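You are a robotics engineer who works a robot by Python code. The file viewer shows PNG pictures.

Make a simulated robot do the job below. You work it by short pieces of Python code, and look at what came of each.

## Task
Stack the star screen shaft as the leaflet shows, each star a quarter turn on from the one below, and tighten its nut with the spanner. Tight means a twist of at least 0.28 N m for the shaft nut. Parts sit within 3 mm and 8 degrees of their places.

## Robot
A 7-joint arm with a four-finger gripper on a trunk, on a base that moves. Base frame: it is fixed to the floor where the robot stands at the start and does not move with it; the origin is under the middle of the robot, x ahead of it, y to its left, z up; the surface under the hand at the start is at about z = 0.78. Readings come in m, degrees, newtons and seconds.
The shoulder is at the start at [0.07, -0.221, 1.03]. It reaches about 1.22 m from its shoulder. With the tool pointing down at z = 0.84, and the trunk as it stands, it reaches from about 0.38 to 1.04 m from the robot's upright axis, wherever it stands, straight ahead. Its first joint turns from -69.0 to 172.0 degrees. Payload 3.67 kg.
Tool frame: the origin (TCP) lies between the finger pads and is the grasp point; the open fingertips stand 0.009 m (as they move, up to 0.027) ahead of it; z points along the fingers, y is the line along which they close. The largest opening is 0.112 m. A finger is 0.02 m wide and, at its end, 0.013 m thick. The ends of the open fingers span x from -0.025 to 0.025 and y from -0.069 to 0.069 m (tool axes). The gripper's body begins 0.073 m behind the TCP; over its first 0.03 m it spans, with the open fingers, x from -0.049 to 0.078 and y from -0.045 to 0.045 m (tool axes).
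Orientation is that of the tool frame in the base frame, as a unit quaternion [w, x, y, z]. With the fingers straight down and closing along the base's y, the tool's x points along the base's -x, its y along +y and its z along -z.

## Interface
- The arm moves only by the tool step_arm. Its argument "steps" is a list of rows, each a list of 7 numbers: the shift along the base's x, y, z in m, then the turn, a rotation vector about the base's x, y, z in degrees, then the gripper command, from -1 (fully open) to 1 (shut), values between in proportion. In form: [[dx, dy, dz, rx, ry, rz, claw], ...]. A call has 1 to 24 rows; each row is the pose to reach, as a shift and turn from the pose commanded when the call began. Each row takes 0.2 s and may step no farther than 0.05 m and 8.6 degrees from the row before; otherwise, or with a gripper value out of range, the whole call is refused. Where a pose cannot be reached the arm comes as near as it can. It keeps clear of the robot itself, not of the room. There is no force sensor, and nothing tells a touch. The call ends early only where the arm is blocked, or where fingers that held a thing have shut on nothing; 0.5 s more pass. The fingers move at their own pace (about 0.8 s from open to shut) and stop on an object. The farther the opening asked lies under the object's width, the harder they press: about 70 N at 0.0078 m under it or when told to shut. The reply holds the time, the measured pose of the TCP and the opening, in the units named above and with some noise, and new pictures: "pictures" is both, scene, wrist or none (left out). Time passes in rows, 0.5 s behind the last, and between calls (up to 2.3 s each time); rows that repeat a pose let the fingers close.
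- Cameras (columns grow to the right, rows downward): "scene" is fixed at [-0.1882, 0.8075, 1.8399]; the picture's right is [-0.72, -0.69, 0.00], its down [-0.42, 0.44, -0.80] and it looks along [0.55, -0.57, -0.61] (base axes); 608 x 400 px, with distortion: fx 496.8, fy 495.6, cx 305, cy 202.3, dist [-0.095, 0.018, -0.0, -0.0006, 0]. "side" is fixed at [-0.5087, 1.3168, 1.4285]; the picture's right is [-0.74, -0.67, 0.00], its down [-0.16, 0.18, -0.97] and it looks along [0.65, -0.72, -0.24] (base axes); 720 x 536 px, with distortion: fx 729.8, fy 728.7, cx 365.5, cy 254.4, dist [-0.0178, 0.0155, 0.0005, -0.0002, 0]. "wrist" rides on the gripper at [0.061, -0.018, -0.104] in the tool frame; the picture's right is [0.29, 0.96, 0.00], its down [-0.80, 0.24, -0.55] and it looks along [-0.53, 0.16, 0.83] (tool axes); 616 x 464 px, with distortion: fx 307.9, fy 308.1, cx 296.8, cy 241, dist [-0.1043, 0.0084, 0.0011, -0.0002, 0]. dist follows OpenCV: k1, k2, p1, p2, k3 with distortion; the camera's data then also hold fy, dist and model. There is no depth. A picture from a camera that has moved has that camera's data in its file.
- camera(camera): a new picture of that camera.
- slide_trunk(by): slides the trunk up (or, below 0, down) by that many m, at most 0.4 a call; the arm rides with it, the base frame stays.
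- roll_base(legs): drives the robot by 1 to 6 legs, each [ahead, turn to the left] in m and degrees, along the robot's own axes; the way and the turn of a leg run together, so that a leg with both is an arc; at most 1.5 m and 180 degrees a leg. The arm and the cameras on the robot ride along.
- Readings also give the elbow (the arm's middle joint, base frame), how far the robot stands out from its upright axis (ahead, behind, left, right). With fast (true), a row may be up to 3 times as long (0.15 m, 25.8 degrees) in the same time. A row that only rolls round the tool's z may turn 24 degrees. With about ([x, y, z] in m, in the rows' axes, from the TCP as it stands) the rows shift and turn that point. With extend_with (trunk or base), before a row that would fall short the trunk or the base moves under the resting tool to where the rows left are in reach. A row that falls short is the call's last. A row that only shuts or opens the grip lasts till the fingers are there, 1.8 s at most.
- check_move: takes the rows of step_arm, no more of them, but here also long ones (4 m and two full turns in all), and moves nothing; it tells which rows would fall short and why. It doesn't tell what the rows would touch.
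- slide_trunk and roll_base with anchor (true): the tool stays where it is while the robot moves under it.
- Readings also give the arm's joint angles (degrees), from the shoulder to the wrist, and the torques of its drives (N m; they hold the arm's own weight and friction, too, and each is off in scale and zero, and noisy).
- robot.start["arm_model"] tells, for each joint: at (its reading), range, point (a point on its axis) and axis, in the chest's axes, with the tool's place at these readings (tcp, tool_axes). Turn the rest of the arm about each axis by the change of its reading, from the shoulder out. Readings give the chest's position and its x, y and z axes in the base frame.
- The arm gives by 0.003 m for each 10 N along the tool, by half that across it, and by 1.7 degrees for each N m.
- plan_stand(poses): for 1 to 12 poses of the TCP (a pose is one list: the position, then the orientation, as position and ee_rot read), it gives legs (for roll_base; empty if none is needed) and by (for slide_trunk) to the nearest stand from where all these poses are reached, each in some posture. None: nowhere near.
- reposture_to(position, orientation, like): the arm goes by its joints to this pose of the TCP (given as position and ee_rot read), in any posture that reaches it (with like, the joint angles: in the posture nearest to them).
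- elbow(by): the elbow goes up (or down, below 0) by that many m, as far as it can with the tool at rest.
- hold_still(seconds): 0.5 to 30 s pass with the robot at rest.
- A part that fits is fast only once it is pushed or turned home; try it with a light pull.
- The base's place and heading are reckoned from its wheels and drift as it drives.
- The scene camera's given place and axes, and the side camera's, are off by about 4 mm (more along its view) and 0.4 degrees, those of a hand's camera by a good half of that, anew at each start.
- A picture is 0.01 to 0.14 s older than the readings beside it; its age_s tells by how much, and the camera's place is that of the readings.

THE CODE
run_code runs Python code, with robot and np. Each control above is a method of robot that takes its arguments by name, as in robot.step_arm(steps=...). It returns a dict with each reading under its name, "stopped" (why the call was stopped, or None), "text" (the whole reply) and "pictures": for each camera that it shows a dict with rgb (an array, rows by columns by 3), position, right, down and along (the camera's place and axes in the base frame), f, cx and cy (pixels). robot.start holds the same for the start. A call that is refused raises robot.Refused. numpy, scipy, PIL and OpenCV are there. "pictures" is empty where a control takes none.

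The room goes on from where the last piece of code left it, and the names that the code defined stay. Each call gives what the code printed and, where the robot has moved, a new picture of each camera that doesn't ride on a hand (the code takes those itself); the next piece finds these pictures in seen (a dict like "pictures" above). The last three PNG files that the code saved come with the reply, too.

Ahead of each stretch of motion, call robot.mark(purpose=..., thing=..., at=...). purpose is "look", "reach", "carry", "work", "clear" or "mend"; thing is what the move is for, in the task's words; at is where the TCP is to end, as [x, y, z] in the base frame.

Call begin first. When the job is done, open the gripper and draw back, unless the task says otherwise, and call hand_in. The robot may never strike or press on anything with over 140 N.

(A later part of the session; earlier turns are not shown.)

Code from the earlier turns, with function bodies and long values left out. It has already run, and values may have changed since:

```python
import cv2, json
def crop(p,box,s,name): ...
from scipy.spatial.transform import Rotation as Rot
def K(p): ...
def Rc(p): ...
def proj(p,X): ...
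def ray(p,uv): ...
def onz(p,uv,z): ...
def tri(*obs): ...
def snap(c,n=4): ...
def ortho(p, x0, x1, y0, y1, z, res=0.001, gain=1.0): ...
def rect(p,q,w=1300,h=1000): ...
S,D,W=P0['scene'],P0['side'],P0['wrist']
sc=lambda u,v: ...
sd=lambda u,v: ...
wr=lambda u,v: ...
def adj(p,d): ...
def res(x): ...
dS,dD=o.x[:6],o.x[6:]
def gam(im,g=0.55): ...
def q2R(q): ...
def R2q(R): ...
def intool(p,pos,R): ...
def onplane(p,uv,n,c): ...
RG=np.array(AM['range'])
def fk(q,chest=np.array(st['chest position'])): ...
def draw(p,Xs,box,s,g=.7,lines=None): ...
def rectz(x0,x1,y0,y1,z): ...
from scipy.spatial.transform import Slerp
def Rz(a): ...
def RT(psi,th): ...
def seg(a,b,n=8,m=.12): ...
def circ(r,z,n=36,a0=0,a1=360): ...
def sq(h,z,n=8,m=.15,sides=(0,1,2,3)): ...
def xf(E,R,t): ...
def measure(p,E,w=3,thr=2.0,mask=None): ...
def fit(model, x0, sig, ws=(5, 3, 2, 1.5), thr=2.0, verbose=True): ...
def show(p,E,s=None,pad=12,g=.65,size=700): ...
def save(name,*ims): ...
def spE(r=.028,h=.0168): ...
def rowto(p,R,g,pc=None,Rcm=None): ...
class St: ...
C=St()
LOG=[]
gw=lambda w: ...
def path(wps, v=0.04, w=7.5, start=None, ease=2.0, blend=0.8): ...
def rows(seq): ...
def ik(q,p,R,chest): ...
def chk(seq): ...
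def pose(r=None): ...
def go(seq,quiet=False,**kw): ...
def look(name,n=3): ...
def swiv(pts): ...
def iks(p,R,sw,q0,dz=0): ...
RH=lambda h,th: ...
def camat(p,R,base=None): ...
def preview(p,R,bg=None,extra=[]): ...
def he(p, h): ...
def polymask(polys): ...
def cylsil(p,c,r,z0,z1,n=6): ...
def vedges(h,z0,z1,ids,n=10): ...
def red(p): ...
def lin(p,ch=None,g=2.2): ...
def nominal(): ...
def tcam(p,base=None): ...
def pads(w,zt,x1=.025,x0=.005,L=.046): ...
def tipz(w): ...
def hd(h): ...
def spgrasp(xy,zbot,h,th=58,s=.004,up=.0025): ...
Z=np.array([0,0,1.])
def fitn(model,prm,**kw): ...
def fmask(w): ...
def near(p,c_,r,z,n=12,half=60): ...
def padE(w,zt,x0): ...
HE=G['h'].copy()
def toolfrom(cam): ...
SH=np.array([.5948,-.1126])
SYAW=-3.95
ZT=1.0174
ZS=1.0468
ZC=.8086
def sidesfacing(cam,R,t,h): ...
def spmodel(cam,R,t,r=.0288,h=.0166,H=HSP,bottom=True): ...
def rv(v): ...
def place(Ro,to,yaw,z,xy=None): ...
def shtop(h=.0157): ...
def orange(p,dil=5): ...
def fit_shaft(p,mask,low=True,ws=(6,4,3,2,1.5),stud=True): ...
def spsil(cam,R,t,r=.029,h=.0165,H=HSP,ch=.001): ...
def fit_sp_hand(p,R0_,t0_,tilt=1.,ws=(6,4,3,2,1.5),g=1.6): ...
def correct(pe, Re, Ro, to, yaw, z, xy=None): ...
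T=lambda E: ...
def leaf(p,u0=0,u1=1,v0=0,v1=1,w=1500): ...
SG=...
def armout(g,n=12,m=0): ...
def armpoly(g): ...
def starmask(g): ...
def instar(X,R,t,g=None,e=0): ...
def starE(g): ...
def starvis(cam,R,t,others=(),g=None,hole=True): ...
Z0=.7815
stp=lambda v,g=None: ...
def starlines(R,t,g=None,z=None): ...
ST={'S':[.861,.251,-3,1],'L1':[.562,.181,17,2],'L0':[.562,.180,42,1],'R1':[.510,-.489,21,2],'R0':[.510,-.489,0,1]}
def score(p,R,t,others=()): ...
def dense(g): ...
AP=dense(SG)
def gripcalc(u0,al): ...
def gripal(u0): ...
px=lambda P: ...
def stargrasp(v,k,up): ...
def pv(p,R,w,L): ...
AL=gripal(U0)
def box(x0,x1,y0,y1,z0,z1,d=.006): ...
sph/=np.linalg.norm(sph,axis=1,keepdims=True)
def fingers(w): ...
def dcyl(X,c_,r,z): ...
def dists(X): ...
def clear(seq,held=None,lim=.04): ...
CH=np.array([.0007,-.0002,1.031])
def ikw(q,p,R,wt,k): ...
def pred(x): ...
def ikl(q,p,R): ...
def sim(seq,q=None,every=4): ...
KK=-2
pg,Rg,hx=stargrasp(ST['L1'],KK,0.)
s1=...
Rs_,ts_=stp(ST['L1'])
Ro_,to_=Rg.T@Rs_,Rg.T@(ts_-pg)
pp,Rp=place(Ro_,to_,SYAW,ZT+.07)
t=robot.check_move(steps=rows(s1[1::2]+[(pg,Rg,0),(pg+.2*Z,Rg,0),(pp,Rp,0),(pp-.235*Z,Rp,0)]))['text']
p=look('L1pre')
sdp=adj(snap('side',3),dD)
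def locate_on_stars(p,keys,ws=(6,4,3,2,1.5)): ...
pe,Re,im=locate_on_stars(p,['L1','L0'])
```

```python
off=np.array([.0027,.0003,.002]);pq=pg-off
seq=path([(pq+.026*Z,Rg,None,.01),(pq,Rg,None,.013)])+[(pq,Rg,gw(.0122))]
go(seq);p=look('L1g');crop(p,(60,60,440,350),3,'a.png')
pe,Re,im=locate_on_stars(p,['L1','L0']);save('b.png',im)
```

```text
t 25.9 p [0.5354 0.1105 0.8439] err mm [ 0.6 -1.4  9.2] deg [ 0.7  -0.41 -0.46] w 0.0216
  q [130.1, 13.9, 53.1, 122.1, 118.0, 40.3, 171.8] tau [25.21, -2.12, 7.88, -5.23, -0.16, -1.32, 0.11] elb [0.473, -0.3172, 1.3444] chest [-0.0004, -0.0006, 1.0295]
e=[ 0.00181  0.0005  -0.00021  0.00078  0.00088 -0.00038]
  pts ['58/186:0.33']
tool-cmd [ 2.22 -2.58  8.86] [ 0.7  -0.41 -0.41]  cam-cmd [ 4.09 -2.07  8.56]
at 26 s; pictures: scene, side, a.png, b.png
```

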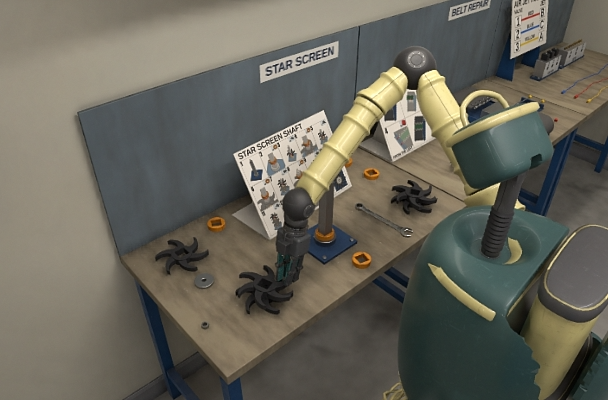

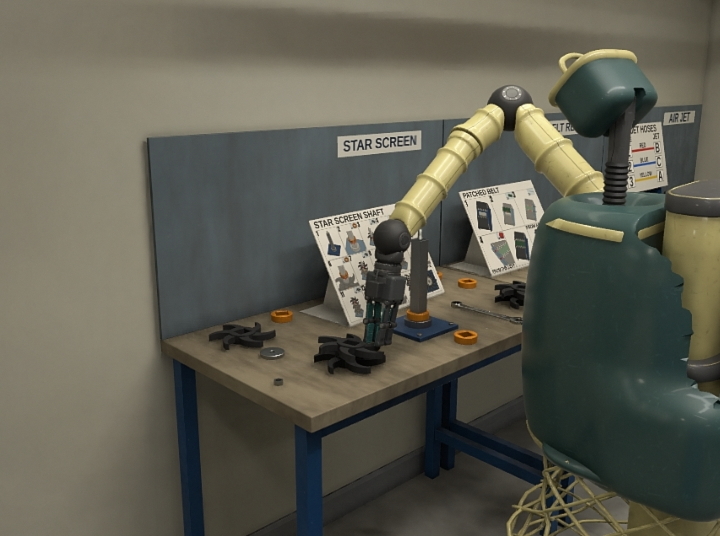

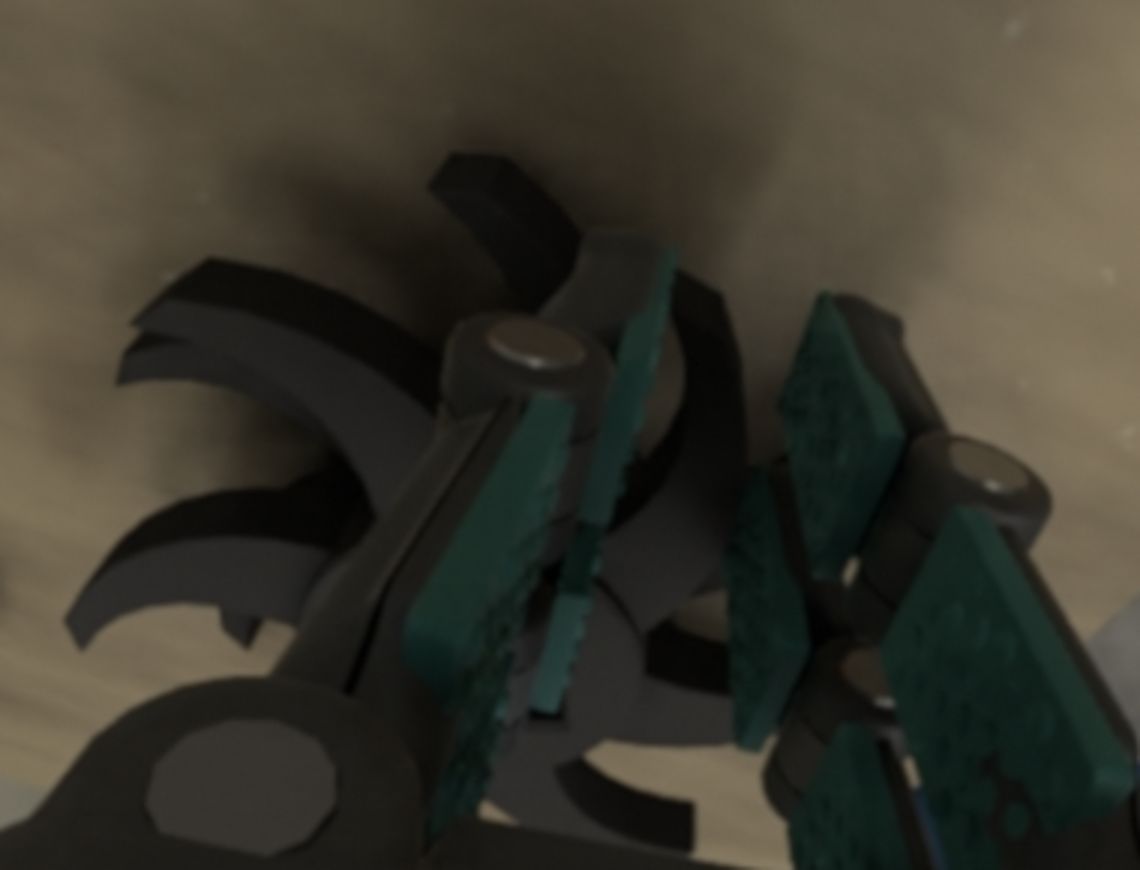

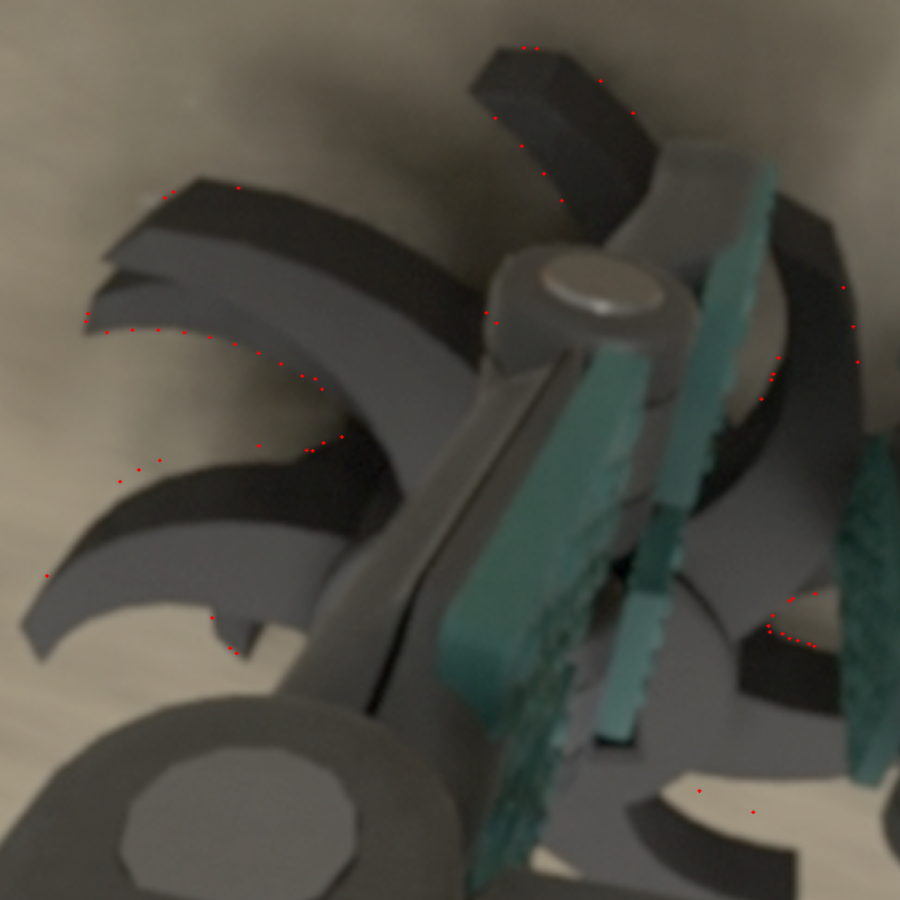

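```python
SPC={'A':[.9088,.0796,57.2],'B':[.7645,.0939,53.],'C':[.4509,-.1205,-18.9],'D':[.7227,-.525,-21.6]}
def calib(p,d0):
    c0=adj(p,d0);q=lin(p,None,1.4);qo=lin(p,[1,0,-1.3],1.6);qb=lin(p,[-2,0,2],1.6);E=[]
    for s in ST:
        if s[0]=='R' and p is D: continue
        k,bk=starvis(c0,*stp(ST[s]),[stp(ST[j]) for j in ST if j!=s and j[0]==s[0]],hole=False);E.append(xf(starE(SG)[0][k&~bk],*stp(ST[s])))
    E.append(T(np.vstack([vedges(.016,.86,1.0,(1,3),20),cylsil({'position':Rz(-SYAW)@(c0['position']-[*SH,0])},np.zeros(2),.0048,ZT+.008,ZS,3)])));E=np.vstack(E)
    Eo=np.vstack([spsil(c0,Rz(v[2]),np.array([v[0],v[1],.7977]))[0][:52] for v in SPC.values()])
    Eb=T(np.vstack([sq(.075,Z0,10,sides=(1,2)),seg([.075,.075,.7912],[.075,.0,.7912]),seg([-.075,-.075,.7912],[0,-.075,.7912])]))
    mod=lambda o:[(adj(q,o['d']),E),(adj(qo,o['d']),Eo),(adj(qb,o['d']),Eb)]
    o=fitn(mod,dict(d=(d0,[.004]*3+[.004]*3)),ws=(2.5,2,1.5),thr=1.5);return o['d']
dS=calib(S,dS);dD=calib(D,dD)
def fixed(n=3): return adj(snap('scene',n),dS),adj(snap('side',n),dD)
def handmask(cam,pe,Re,w):
    m=np.zeros(cam['rgb'].shape[:2],np.uint8)
    for B in (box(-.04,.036,-.045,.045,-.2,-.073,1),box(.03,.09,-.04,.005,-.135,-.095,1),sph*.052+[0,0,-.2215],box(-.027,.027,-w/2-.018,w/2+.018,-.08,tipz(w),1)):
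        cv2.fillConvexPoly(m,cv2.convexHull(proj(cam,B@Re.T+pe).round().astype(np.int32)),1)
    pts=fk(np.array(C.last['joint angles']),CH)[2]
    for i,j in ((3,5),(1,3)): cv2.fillConvexPoly(m,cv2.convexHull(proj(cam,np.vstack([pts[i]+sph*.055,pts[j]+sph*.05])).round().astype(np.int32)),1)
    return m>0
def fit_star_hand(p,pe,Re,Ro,to,fx=(),others=(),tilt=2.,ws=(8,5,3,2,1.5),useback=False,st=.003):
    q=tcam(lin(p,None,1.2));q['mask']=fmask(p['w']);F=[]
    for c_ in fx:
        t=intool(lin(c_,None,1.4),pe,Re);t['mask']=handmask(c_,pe,Re,p['w']);F.append(t)
    oth=[(Re.T@R,Re.T@(t-pe)) for R,t in others];E0=starE(SG)[0];R1,t1=Ro,to
    for it in range(2):
        Es=[]
        for c_ in [q]+F:
            k,bk=starvis(c_,R1,t1,oth,hole=False);Es.append(E0[k&(~bk|useback)])
        def mod(o):
            R=R1@rv(o['r']);return [(q,xf(Es[0],R,o['t']))]+[(c_,xf(E,R,o['t']+o['f'])) for c_,E in zip(F,Es[1:])]
        o=fitn(mod,dict(t=(t1,st),r=([0,0,0],[tilt,tilt,4]),f=(np.zeros(3),.001)),ws=ws if it==0 else (2,1.5),thr=.7,quiet=it==0)
        m=mod(o);R1,t1=R1@rv(o['r']),o['t']
    print('  change in hand mm',(Ro.T@(t1-to)*1e3).round(2),'deg',Rot.from_matrix(Ro.T@R1).as_rotvec(degrees=True).round(2))
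    return R1,t1,np.hstack([show(c_,E[measure(c_,E,1.5,.7)[2]],size=520) for c_,E in m])
fx=fixed();Rs_,ts_=stp(ST['L1'])
Rt=rv(5*hd(-70+90))
Ro,to,im=fit_star_hand(p,pe,Re,Re.T@Rt@Rs_,Re.T@(ts_+.003*Z-pe),fx,[stp(ST['L0'])],tilt=5);save('a.png',im)
print((pe+Re@to-ts_)*1e3,Rot.from_matrix(Re@Ro@Rs_.T).as_rotvec(degrees=True))
for x in (-.025,-.005,.005,.025):
    for y in (-.0108-.013,-.0108,.0108,.0238): print(x,y,((Rz(-60*KK-AL)@Ro.T@(np.array([x,y,.0268])-to))*1e3).round(1))
```

```text
d=[ 0.00217 -0.00419  0.00317 -0.00835 -0.00155 -0.00418]
  pts ['549/555:0.11', '194/208:0.17', '36/36:0.12']
d=[ 0.0023  -0.00501  0.00194  0.00243  0.00508 -0.00195]
  pts ['256/260:0.17', '208/208:0.32', '35/36:0.28']
  pts ['60/108:0.29', '74/91:0.06', '35/53:0.13']
t=[-0.06283 -0.02781  0.02436] r=[0.02181 0.04397 0.09598] f=[ 0.0001   0.00029 -0.00053]
  pts ['59/115:0.28', '84/101:0.06', '43/62:0.13']
  change in hand mm [-1.97 -1.79  0.03] deg [ 0.34 -4.1   0.45]
[-1.30506119 -2.31718078  2.87370831] [ 6.31314757 -2.0880442   0.27226609]
-0.025 -0.0238 [37.4 -4.7 -5.9]
-0.025 -0.0108 [ 37.2 -17.7  -5.5]
-0.025 0.0108 [ 36.9 -39.3  -4.7]
-0.025 0.0238 [ 36.7 -52.3  -4.3]
-0.005 -0.0238 [57.3 -5.  -7.8]
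-0.005 -0.0108 [ 57.1 -18.   -7.4]
-0.005 0.0108 [ 56.8 -39.6  -6.6]
-0.005 0.0238 [ 56.6 -52.6  -6.2]
0.005 -0.0238 [67.2 -5.2 -8.8]
0.005 -0.0108 [ 67.  -18.2  -8.3]
0.005 0.0108 [ 66.8 -39.8  -7.6]
0.005 0.0238 [ 66.6 -52.8  -7.1]
0.025 -0.0238 [ 87.1  -5.5 -10.7]
0.025 -0.0108 [ 87.  -18.5 -10.2]
0.025 0.0108 [ 86.7 -40.1  -9.5]
0.025 0.0238 [ 86.5 -53.1  -9. ]
at 26 s; pictures: a.png
```

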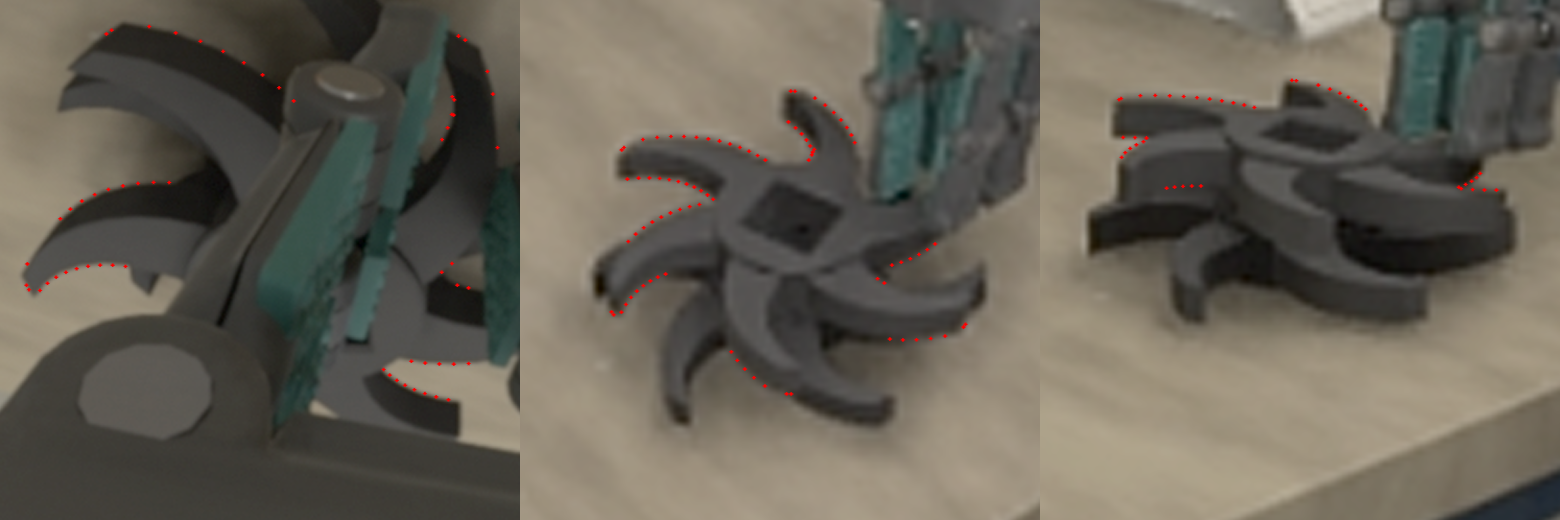

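```python
U0=.042;AL=gripal(U0);lo,hi=gripcalc(U0,AL);VC=(lo+hi)/2;P=AP@Rz(AL)[:2,:2];print(AL,lo,hi,hi-lo,P[P[:,1].argmin()])
Pn=AP@Rz(AL-60)[:2,:2];print('neighbour v at u0',Pn[Pn[:,0]>U0-.001,1].min())
pg,Rg,hx=stargrasp(ST['L1'],KK,0.);pq=pg-off
robot.mark(purpose='mend',thing='star',at=pq.tolist())
s=[(C.p+.004*Z,C.R,gw(.024)),(C.p+.008*Z,C.R,gw(.028))]
s+=path([(C.p+.018*Z,None,gw(.028),.006),(pq+.024*Z,Rg,gw(.028),.008)],start=s[-1])
go(s);p=look('L1pre2');pe,Re,im=locate_on_stars(p,['L1','L0'])
fx=fixed();Ro,to,im2=fit_star_hand(p,pe,Re,Re.T@Rs_,Re.T@(ts_-pe),fx,[stp(ST['L0'])],tilt=.5);save('a.png',im2)
print((pe+Re@to-ts_)*1e3,Rot.from_matrix(Re@Ro@Rs_.T).as_rotvec(degrees=True))
```

```text
24.899999999999928 -0.04714564910344758 -0.032375466057662165 0.014770183045785416 [ 0.04464743 -0.04714565]
neighbour v at u0 -0.005357723266341735
t 27.8 p [0.5382 0.1009 0.8597] err mm [0.4 0.2 1. ] deg [ 0.22 -0.2   0.09] w 0.0279
  q [133.1, 13.8, 51.3, 121.1, 126.6, 41.0, 154.0] tau [30.54, 2.91, 10.47, -9.87, 0.2, -0.61, 0.3] elb [0.4603, -0.3179, 1.3656] chest [0.0002, -0.001, 1.0294]
e=[ 0.00053  0.00017 -0.00151 -0.00099  0.00131  0.00052]
  pts ['110/187:0.24']
tool-cmd [ 2.16 -0.26  1.65] [ 0.26 -0.05  0.02]  cam-cmd [2.42 0.85 0.41]
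  pts ['70/114:0.21', '89/97:0.11', '61/64:0.08']
t=[-0.06449 -0.04033  0.04428] r=[-0.00238 -0.00283 -0.00448] f=[-0.00025  0.00035  0.00007]
  pts ['70/114:0.21', '90/98:0.11', '61/64:0.09']
  change in hand mm [-0.02  0.33 -0.2 ] deg [-0.03  0.02 -0.01]
[-0.12313819  0.30505945 -0.19956685] [-0.03003857  0.00640257 -0.00726385]
at 28 s; pictures: scene, side, a.png
```

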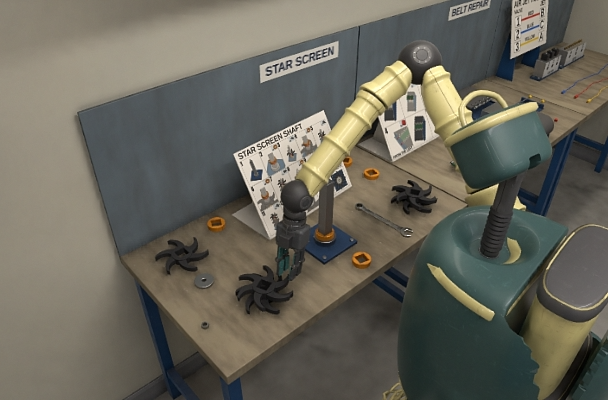

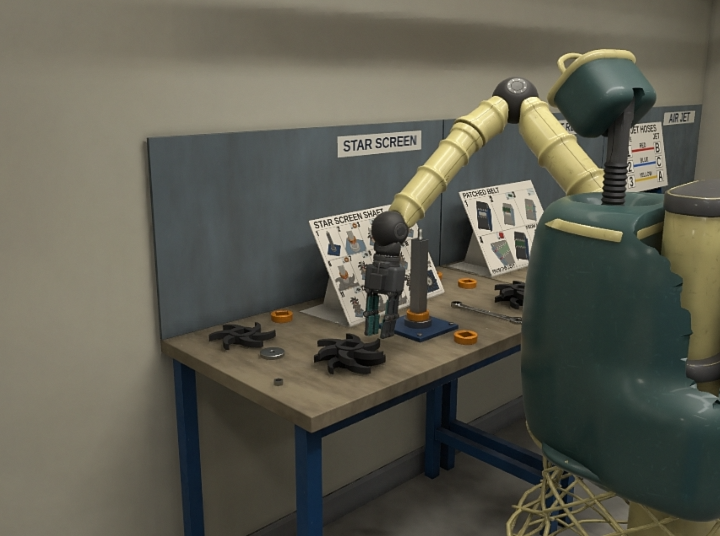

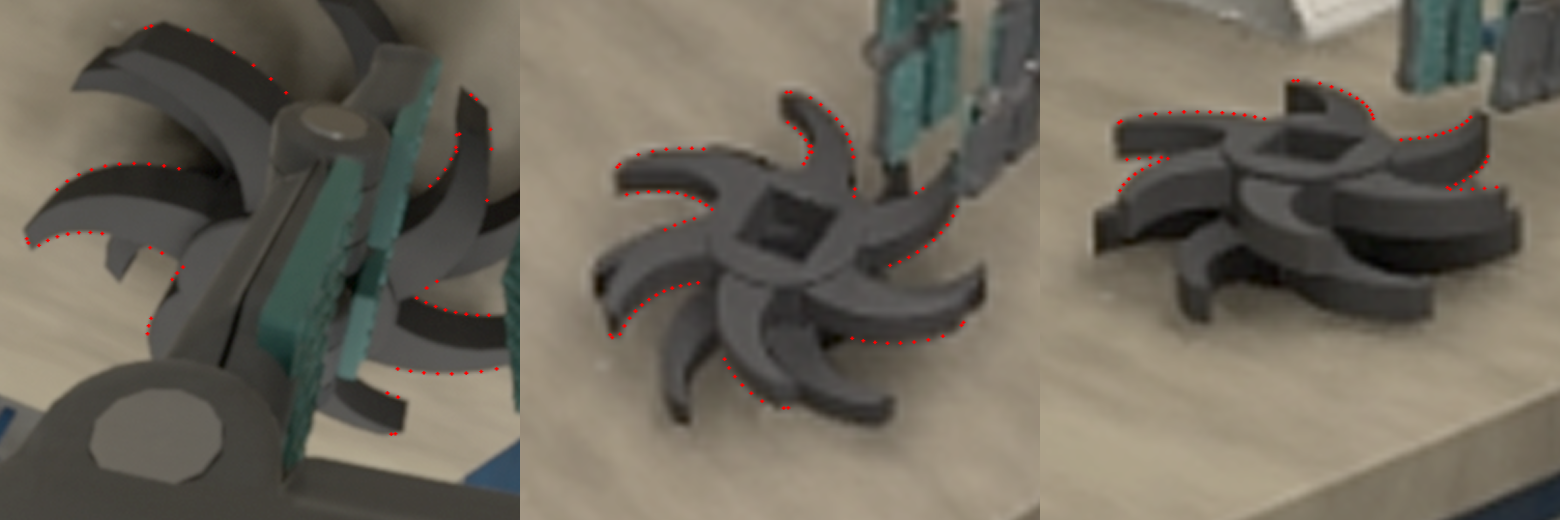

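```python
U0=.0412
pg,Rg,hx=stargrasp(ST['L1'],KK,0.);pq=pg-(pe-C.p)
robot.mark(purpose='reach',thing='star',at=pq.tolist())
seq=path([(pq+.021*Z,Rg,None,.01),(pq,Rg,None,.012)])+[(pq,Rg,1.)]
go(seq);p=look('L1g2');crop(p,(20,60,440,350),3,'a.png')
pe,Re,im=locate_on_stars(p,['L1','L0'])
fx=fixed();Ro,to,im2=fit_star_hand(p,pe,Re,Re.T@Rs_,Re.T@(ts_-pe),fx,[stp(ST['L0'])],tilt=2);save('b.png',im2)
```

```text
t 29.4 p [0.5388 0.1031 0.8362] err mm [0.6 1.1 1.2] deg [ 0.2  -0.04  0.1 ] w 0.0157
  q [131.8, 12.3, 49.6, 121.2, 124.9, 38.5, 155.1] tau [31.96, 4.69, 9.76, -7.64, 0.17, -0.76, 0.09] elb [0.4691, -0.3051, 1.3565] chest [0.0001, -0.0007, 1.0294]
e=[ 0.00007 -0.00127  0.00048 -0.00213 -0.00028  0.00057]
  pts ['59/188:0.40']
tool-cmd [ 2.02  0.27 -0.45] [ 0.33  0.04 -0.06]  cam-cmd [1.81 0.59 0.61]
  pts ['51/109:0.24', '83/97:0.08', '45/64:0.11']
t=[-0.06931 -0.03865  0.01992] r=[ 0.02218  0.00722 -0.0554 ] f=[ 0.00049  0.00075 -0.00104]
  pts ['46/105:0.27', '82/96:0.09', '45/64:0.10']
  change in hand mm [-0.87  2.11 -1.05] deg [0.21 0.02 0.93]
at 29 s; pictures: scene, side, a.png, b.png
```

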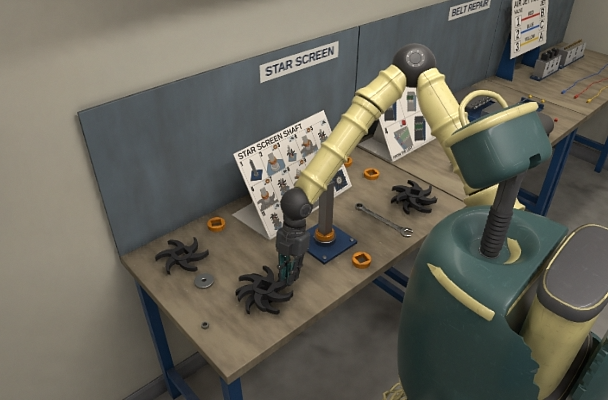

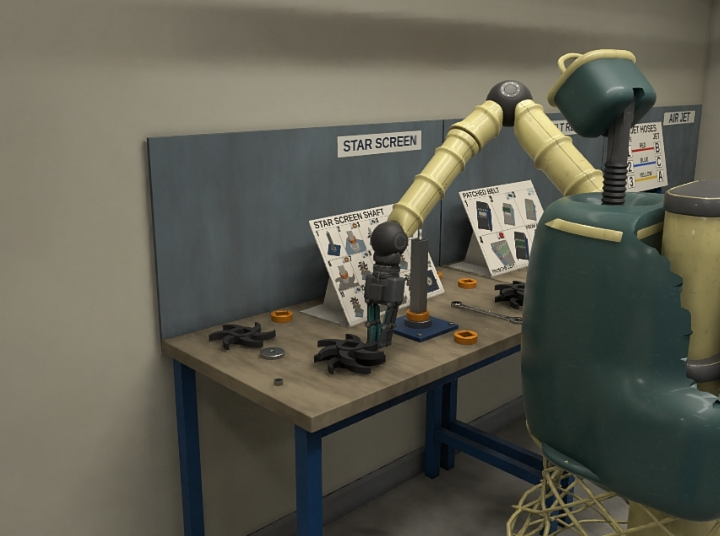

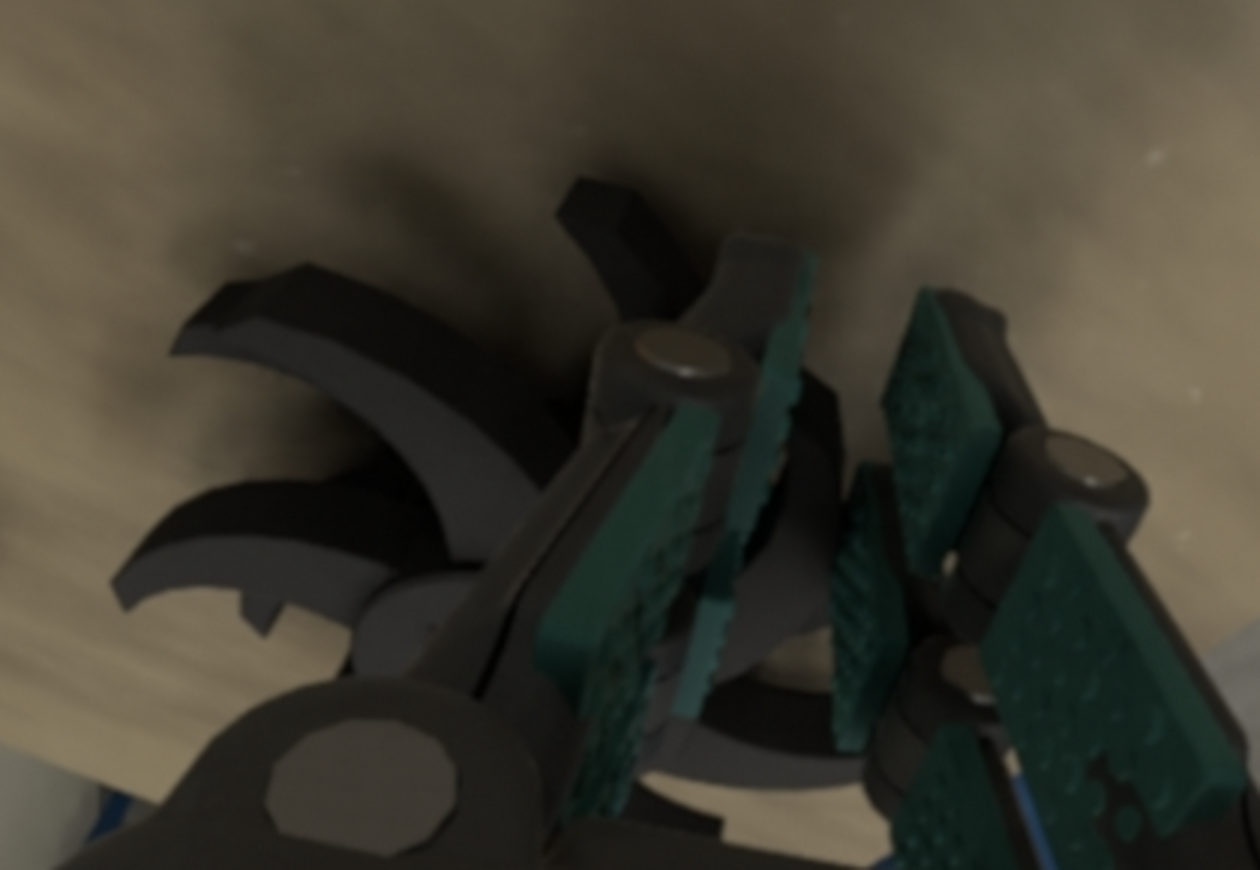

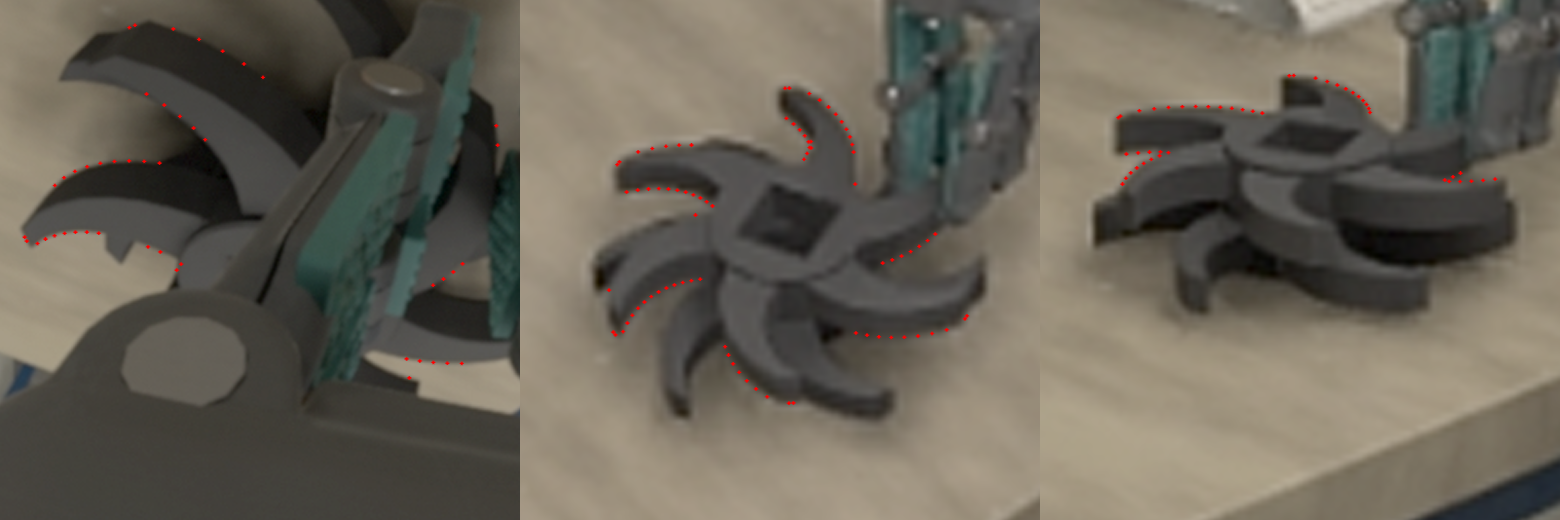

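```python
HST=.0245
robot.mark(purpose='carry',thing='star',at=place(Ro,to,SYAW,.828+HST)[0].tolist())
go(path([(C.p+.015*Z,None,None,.012),(C.p+.07*Z,None,None,.03)]))
p=look('L1lift');pe,Re=C.p+[.002,.0003,.001],C.R
fx=fixed();Ro,to,im2=fit_star_hand(p,pe,Re,Ro,to,fx,[stp(ST['L0'])],tilt=2);save('b.png',im2);crop(p,(20,20,440,350),3,'a.png')
```

```text
t 30.9 p [0.5402 0.1022 0.9045] err mm [ 2.   0.2 -0.5] deg [ 0.12 -0.11 -0.15] w 0.0157
  q [135.3, 15.7, 54.2, 120.0, 130.4, 45.8, 152.0] tau [31.83, 3.65, 10.32, -10.71, 0.15, -0.92, 0.06] elb [0.4445, -0.3327, 1.3759] chest [0.0004, -0.0007, 1.0293]
  pts ['60/118:0.19', '95/115:0.08', '80/98:0.12']
t=[-0.06915 -0.0393   0.02035] r=[0.00374 0.00962 0.01162] f=[ 0.0013  -0.00053 -0.0002 ]
  pts ['60/120:0.19', '94/113:0.08', '79/97:0.13']
  change in hand mm [ 0.64 -0.14 -0.46] deg [ 0.21  0.17 -0.5 ]
at 31 s; pictures: scene, side, b.png, a.png
```

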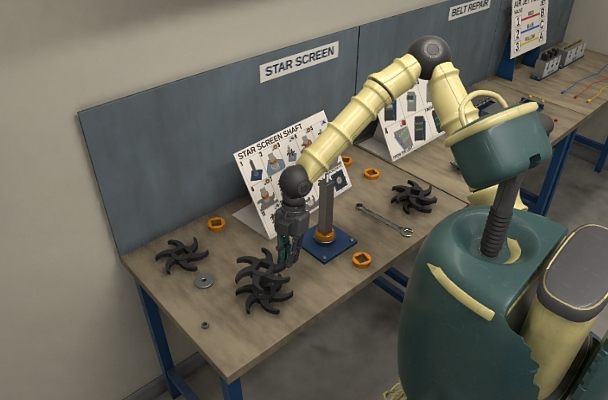

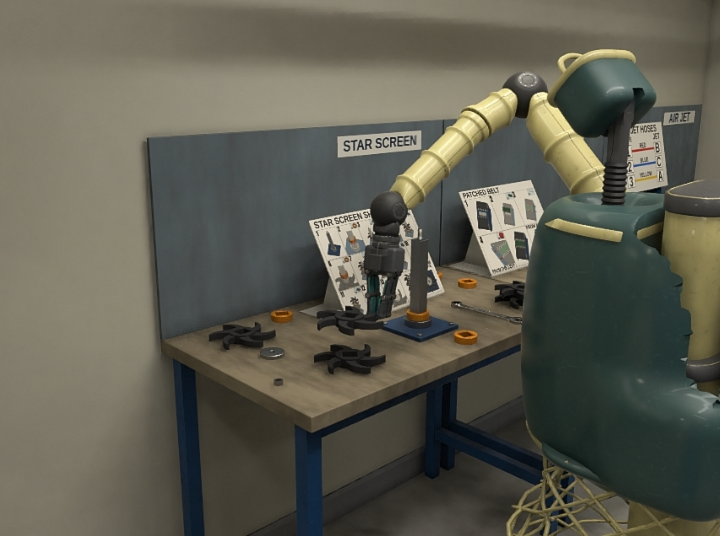

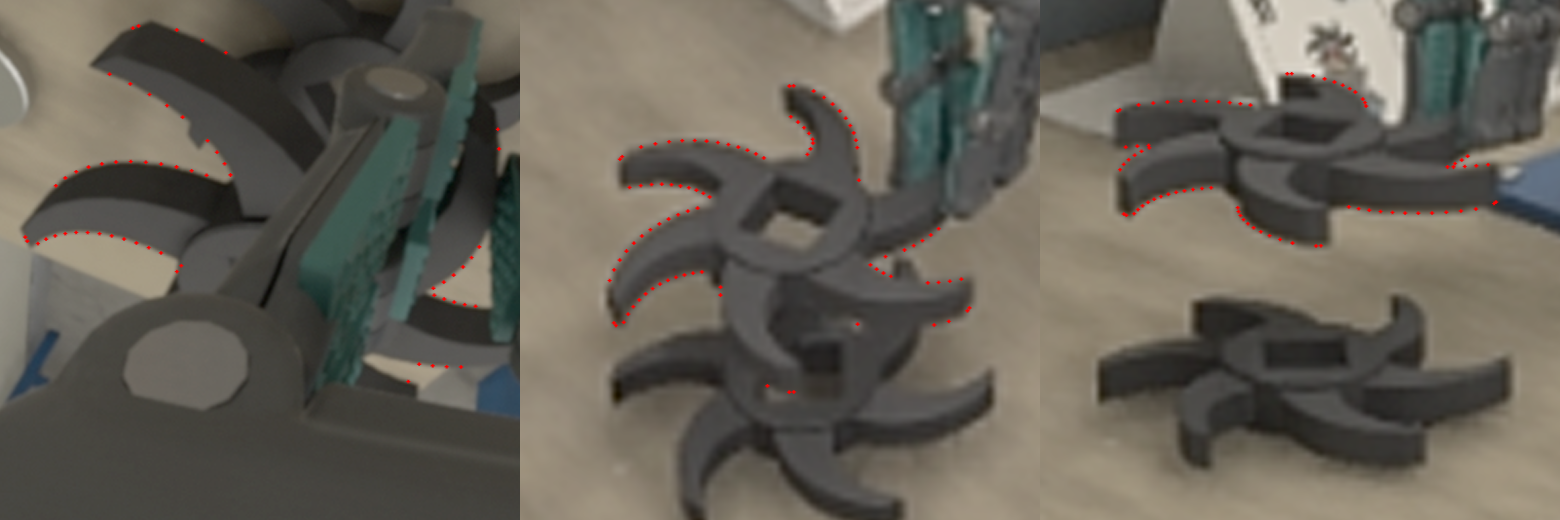

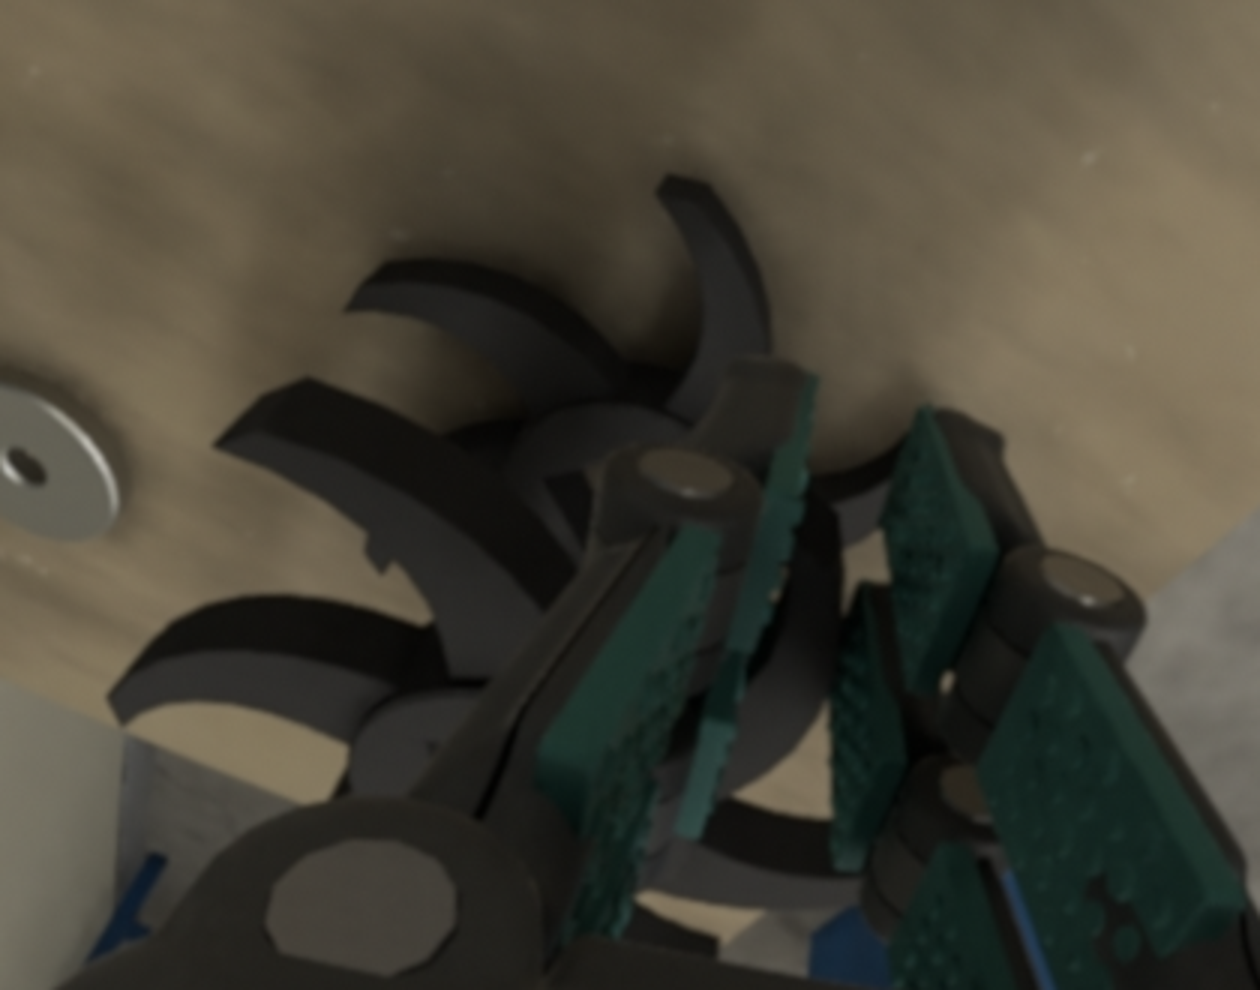

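```python
del ST['L1']
OFF=np.array([.0015,.0002,.0008])
def starpts(Ro,to):
    E=starE(SG)[0][:-80,:3];return np.vstack([E,circ(.032,-HST)[:,:3]])@Ro.T+to
def mid(Ra,Rb,t=.5): return Slerp([0,1],Rot.from_matrix([Ra,Rb]))(t).as_matrix()
YW=SYAW
pp,Rp=place(Ro,to,YW,ZT+.005+HST);pp-=OFF
seq=path([((.54,.03,1.06),mid(C.R,Rp),None),(pp+[0,.09,.056],Rp,None),(pp+.046*Z,Rp,None,.03),(pp+.03*Z,Rp,None,.012),(pp,Rp,None,.015)])
pb=place(Ro,to,YW,.828+HST)[0]
full=seq+path([(pb,None,None)],start=seq[-1]);clear(seq,starpts(Ro,to));clear(full);chk(full);sim(full)
```

```text
16 {('held', 'shaft'): (0.0092, 15), ('fing', 'shaft'): (0.0289, 15)}
23 {('fing', 'shaft'): (0.0247, 22), ('body', 'shaft'): (0.0201, 22), ('fing', 'stack'): (0.0189, 22)}
23 every row is in reach
3 [0.539 0.051 1.016] [144.  24.  56. 120. 137.  55. 154.] elb [ 0.37 -0.41  1.41] sw 46 d_shaft 0.176
7 [ 0.542 -0.067  1.1  ] [154.  36.  51. 121. 140.  65. 157.] elb [ 0.28 -0.51  1.41] sw 52 d_shaft 0.248
11 [ 0.543 -0.174  1.095] [158.  48.  45. 123. 135.  71. 153.] elb [ 0.23 -0.59  1.36] sw 61 d_shaft 0.285
15 [ 0.543 -0.177  1.053] [156.  48.  43. 126. 132.  67. 154.] elb [ 0.24 -0.59  1.35] sw 61 d_shaft 0.254
19 [ 0.544 -0.177  0.938] [149.  48.  38. 131. 121.  56. 158.] elb [ 0.29 -0.59  1.33] sw 58 d_shaft 0.162
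22 [ 0.544 -0.177  0.859] [143.  45.  34. 133. 113.  48. 161.] elb [ 0.32 -0.58  1.32] sw 54 d_shaft 0.124
at 31 s; pictures: scene, side
```

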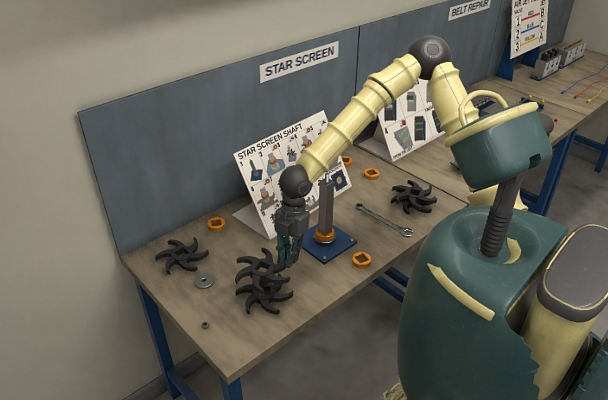

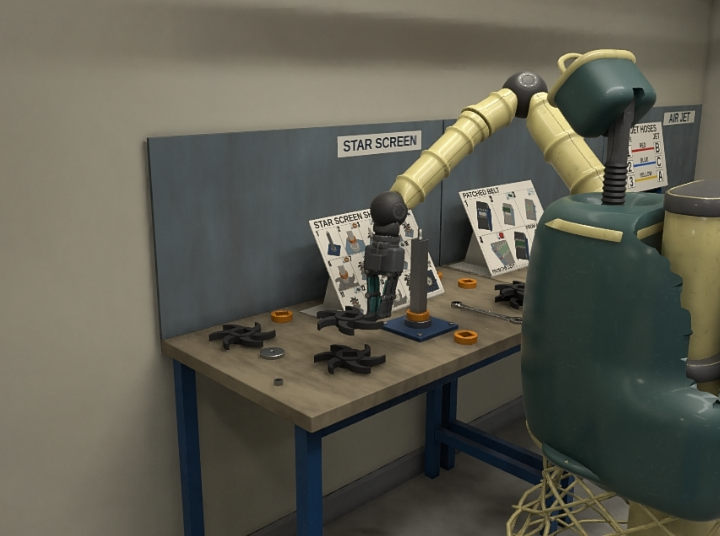

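```python
go(seq);p=look('L1al');crop(p,(0,0,616,464),2,'a.png')
pe,Re=C.p+OFF,C.R
fx=fixed();Ro1,to1,im2=fit_star_hand(p,pe,Re,Ro,to,fx,tilt=2,ws=(3,2,1.5));save('b.png',im2)
```

```text
t 34.7 p [ 0.5433 -0.1759  1.0532] err mm [0.7 1.1 0.4] deg [ 0.2   0.2  -0.08] w 0.0157
  q [155.5, 48.2, 43.7, 125.4, 132.2, 67.7, 153.8] tau [21.67, -18.43, 12.97, -11.35, 0.14, -0.86, 0.07] elb [0.2475, -0.5942, 1.3519] chest [0.0001, -0.0009, 1.0299]
  pts ['66/136:0.23', '117/135:0.15', '60/75:0.14']
t=[-0.0691  -0.03918  0.02018] r=[-0.00325 -0.00225 -0.0021 ] f=[ 0.00133 -0.00273  0.00137]
  pts ['66/136:0.23', '117/135:0.14', '60/75:0.14']
  change in hand mm [-0.13 -0.07  0.16] deg [0.02 0.14 0.04]
at 35 s; pictures: scene, side, a.png, b.png
```

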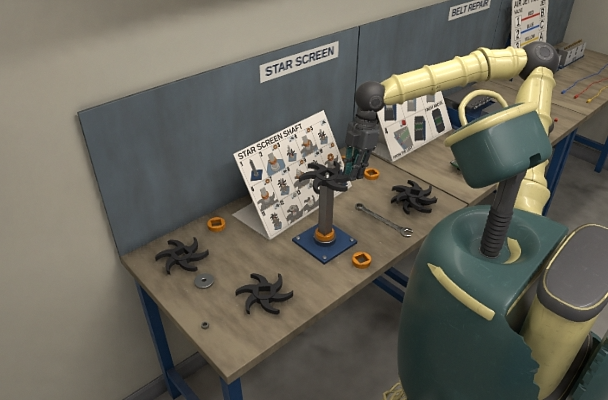

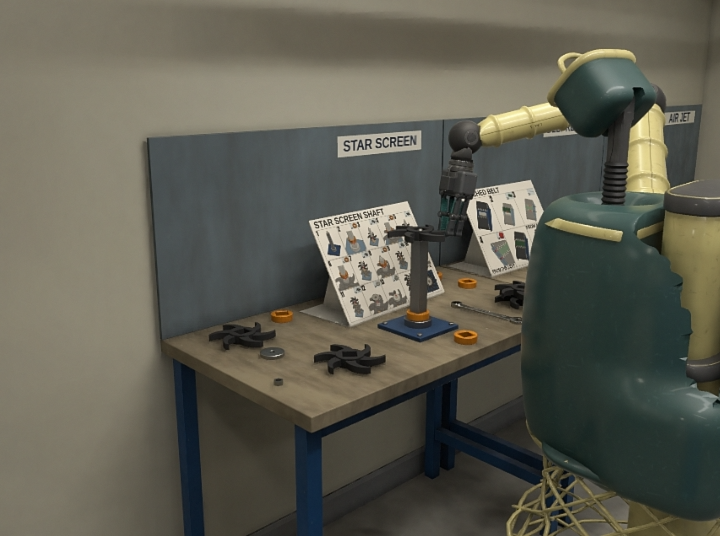

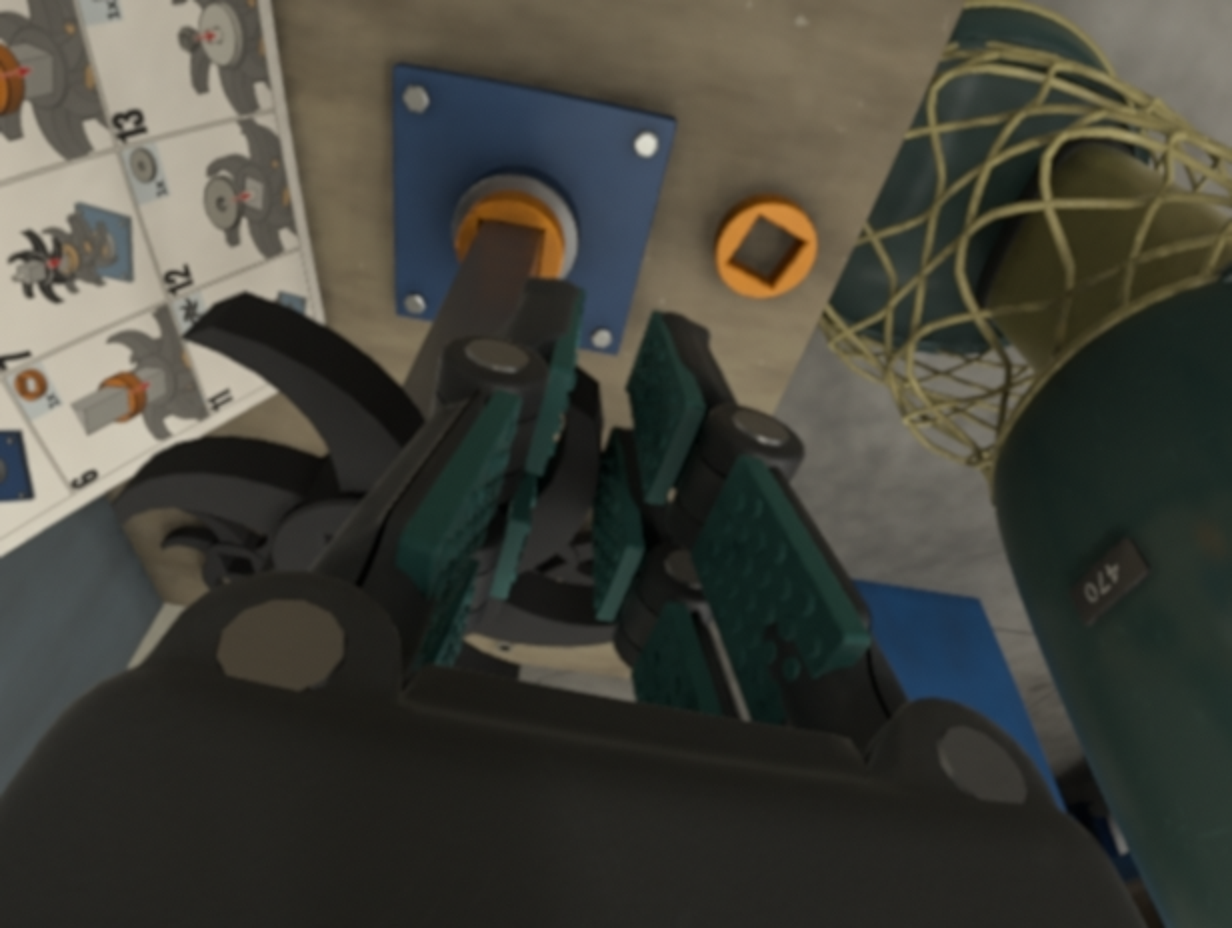

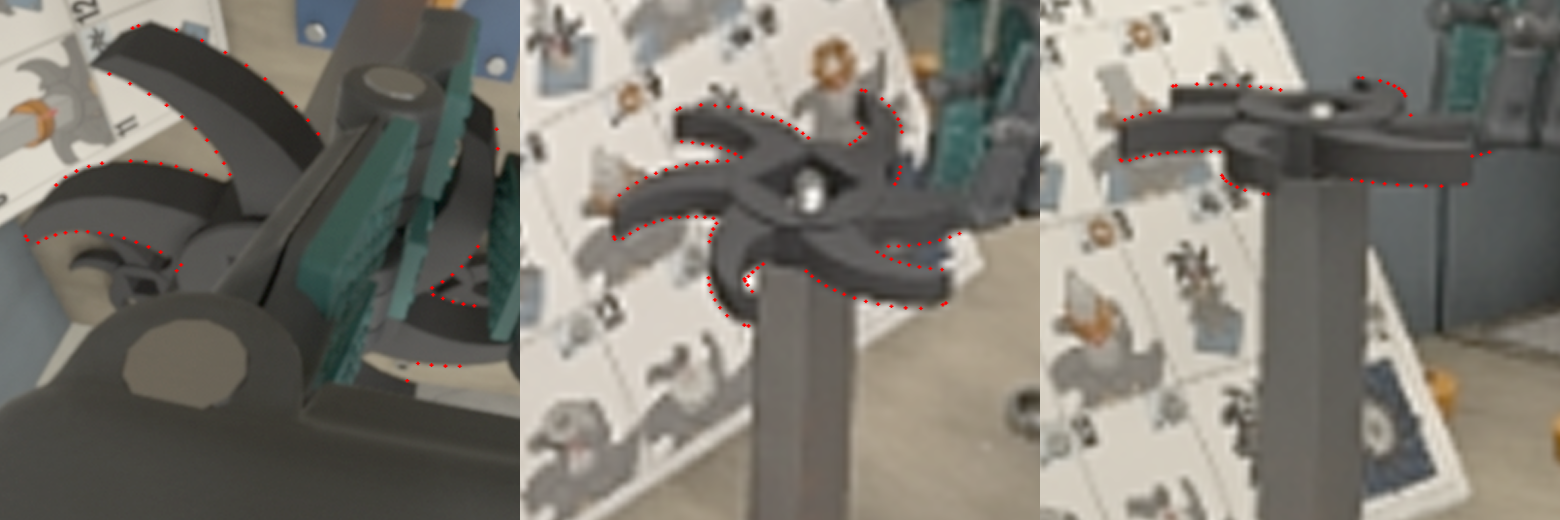

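```python
def starimg(cam,R,t,dil=5):
    m=np.zeros(cam['rgb'].shape[:2],np.uint8);P=armpoly(SG)
    for z in np.linspace(-SG['dz'],-SG['H']+SG['dz'],8):
        for k in range(6):
            X=(np.c_[P,np.full(len(P),z)]@Rz(60*k).T)@R.T+t
            if (((X-cam['position'])/np.linalg.norm(X-cam['position'],axis=1,keepdims=True))@cam['along']).min()>.35: cv2.fillPoly(m,[proj(cam,X).round().astype(np.int32)],1)
    cv2.fillConvexPoly(m,cv2.convexHull(proj(cam,np.vstack([circ(.032,0),circ(.032,-SG['H'])])[:,:3]@R.T+t).round().astype(np.int32)),1)
    return cv2.dilate(m,np.ones((dil,dil)))>0
def hull(cam,X,dil=5):
    m=np.zeros(cam['rgb'].shape[:2],np.uint8);cv2.fillConvexPoly(m,cv2.convexHull(proj(cam,X[:,:3]).round().astype(np.int32)),1);return cv2.dilate(m,np.ones((dil,dil)))>0
def shaftsil(cam,z0,z1,n=20,h=.0158):
    q=Rz(-SYAW)@(cam['position']-[*SH,0]);cs=np.array([(h,-h),(h,h),(-h,h),(-h,-h)]);d_=cs-q[:2];an=np.arctan2(-q[0]*d_[:,1]+q[1]*d_[:,0],-(d_@q[:2]))
    return T(vedges(h,z0,z1,(an.argmin(),an.argmax()),n))
def wm(q,m): q=dict(q);q['mask']=m;return q
m0=fmask(p['w'])|starimg(tcam(p),Ro,to);c0=he(p,HE);m1=m0|hull(c0,T(np.vstack([sq(.016,.828,2,0),sq(.016,ZT,2,0)])))
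q=lin(p,None,1.6);qb=lin(p,[-2,0,2],1.6);qr=lin(p,[1,0,0],1.6)
def mod(o):
    cm=lambda q,m:he(wm(q,m),HE+o['e'])
    return [(cm(qb,m1),T(sq(.075,.7912,20,.05,sides=(0,1,2,3)))),(cm(q,m0),shaftsil(c0,.85,1.0)),(cm(qr,m1),np.vstack([T(circ(.0288,o['z1'],30)),xf(spE(.0288,.0166),Rz(SPC['C'][2]),[*SPC['C'][:2],.7977])])),(cm(q,m1),T(circ(.035,ZC,30)))]
o=fitn(mod,dict(e=(np.zeros(6),[.0012]*3+[.0015]*3),z1=(.828,.003)),ws=(4,3,2,1.5),thr=1.)
m=mod(o);pe,Re=toolfrom(m[0][0]);save('a.png',show(m[0][0],np.vstack([E[measure(c_,E,1.5,1.)[2]] for c_,E in m]),size=1000))
print('tool-cmd',((pe-C.p)*1e3).round(2),'cam',((toolfrom(c0)[0]-C.p)*1e3).round(2),'fk',((fk(np.array(C.last['joint angles']),np.array(C.last['chest position']))[0]-C.p)*1e3).round(2))
Ro,to=Ro1,to1
print('star bottom',(pe+Re@(to+Ro@[0,0,-HST])-[*SH,ZT])*1e3,Rot.from_matrix(Re@Ro@Rz(YW).T).as_rotvec(degrees=True))
```

```text
e=[-0.00099 -0.00114 -0.00141 -0.00022  0.00087  0.00306] z1=0.82805
  pts ['64/80:0.25', '18/40:0.06', '84/98:0.20', '18/30:0.34']
tool-cmd [ 3.02 -0.44  0.4 ] cam [1.96 1.23 0.13] fk [0.99 0.71 0.5 ]
star bottom [ 1.25797727 -0.65447815  4.70665556] [ 0.331196    0.57354727 -0.09922005]
at 35 s; pictures: a.png
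```

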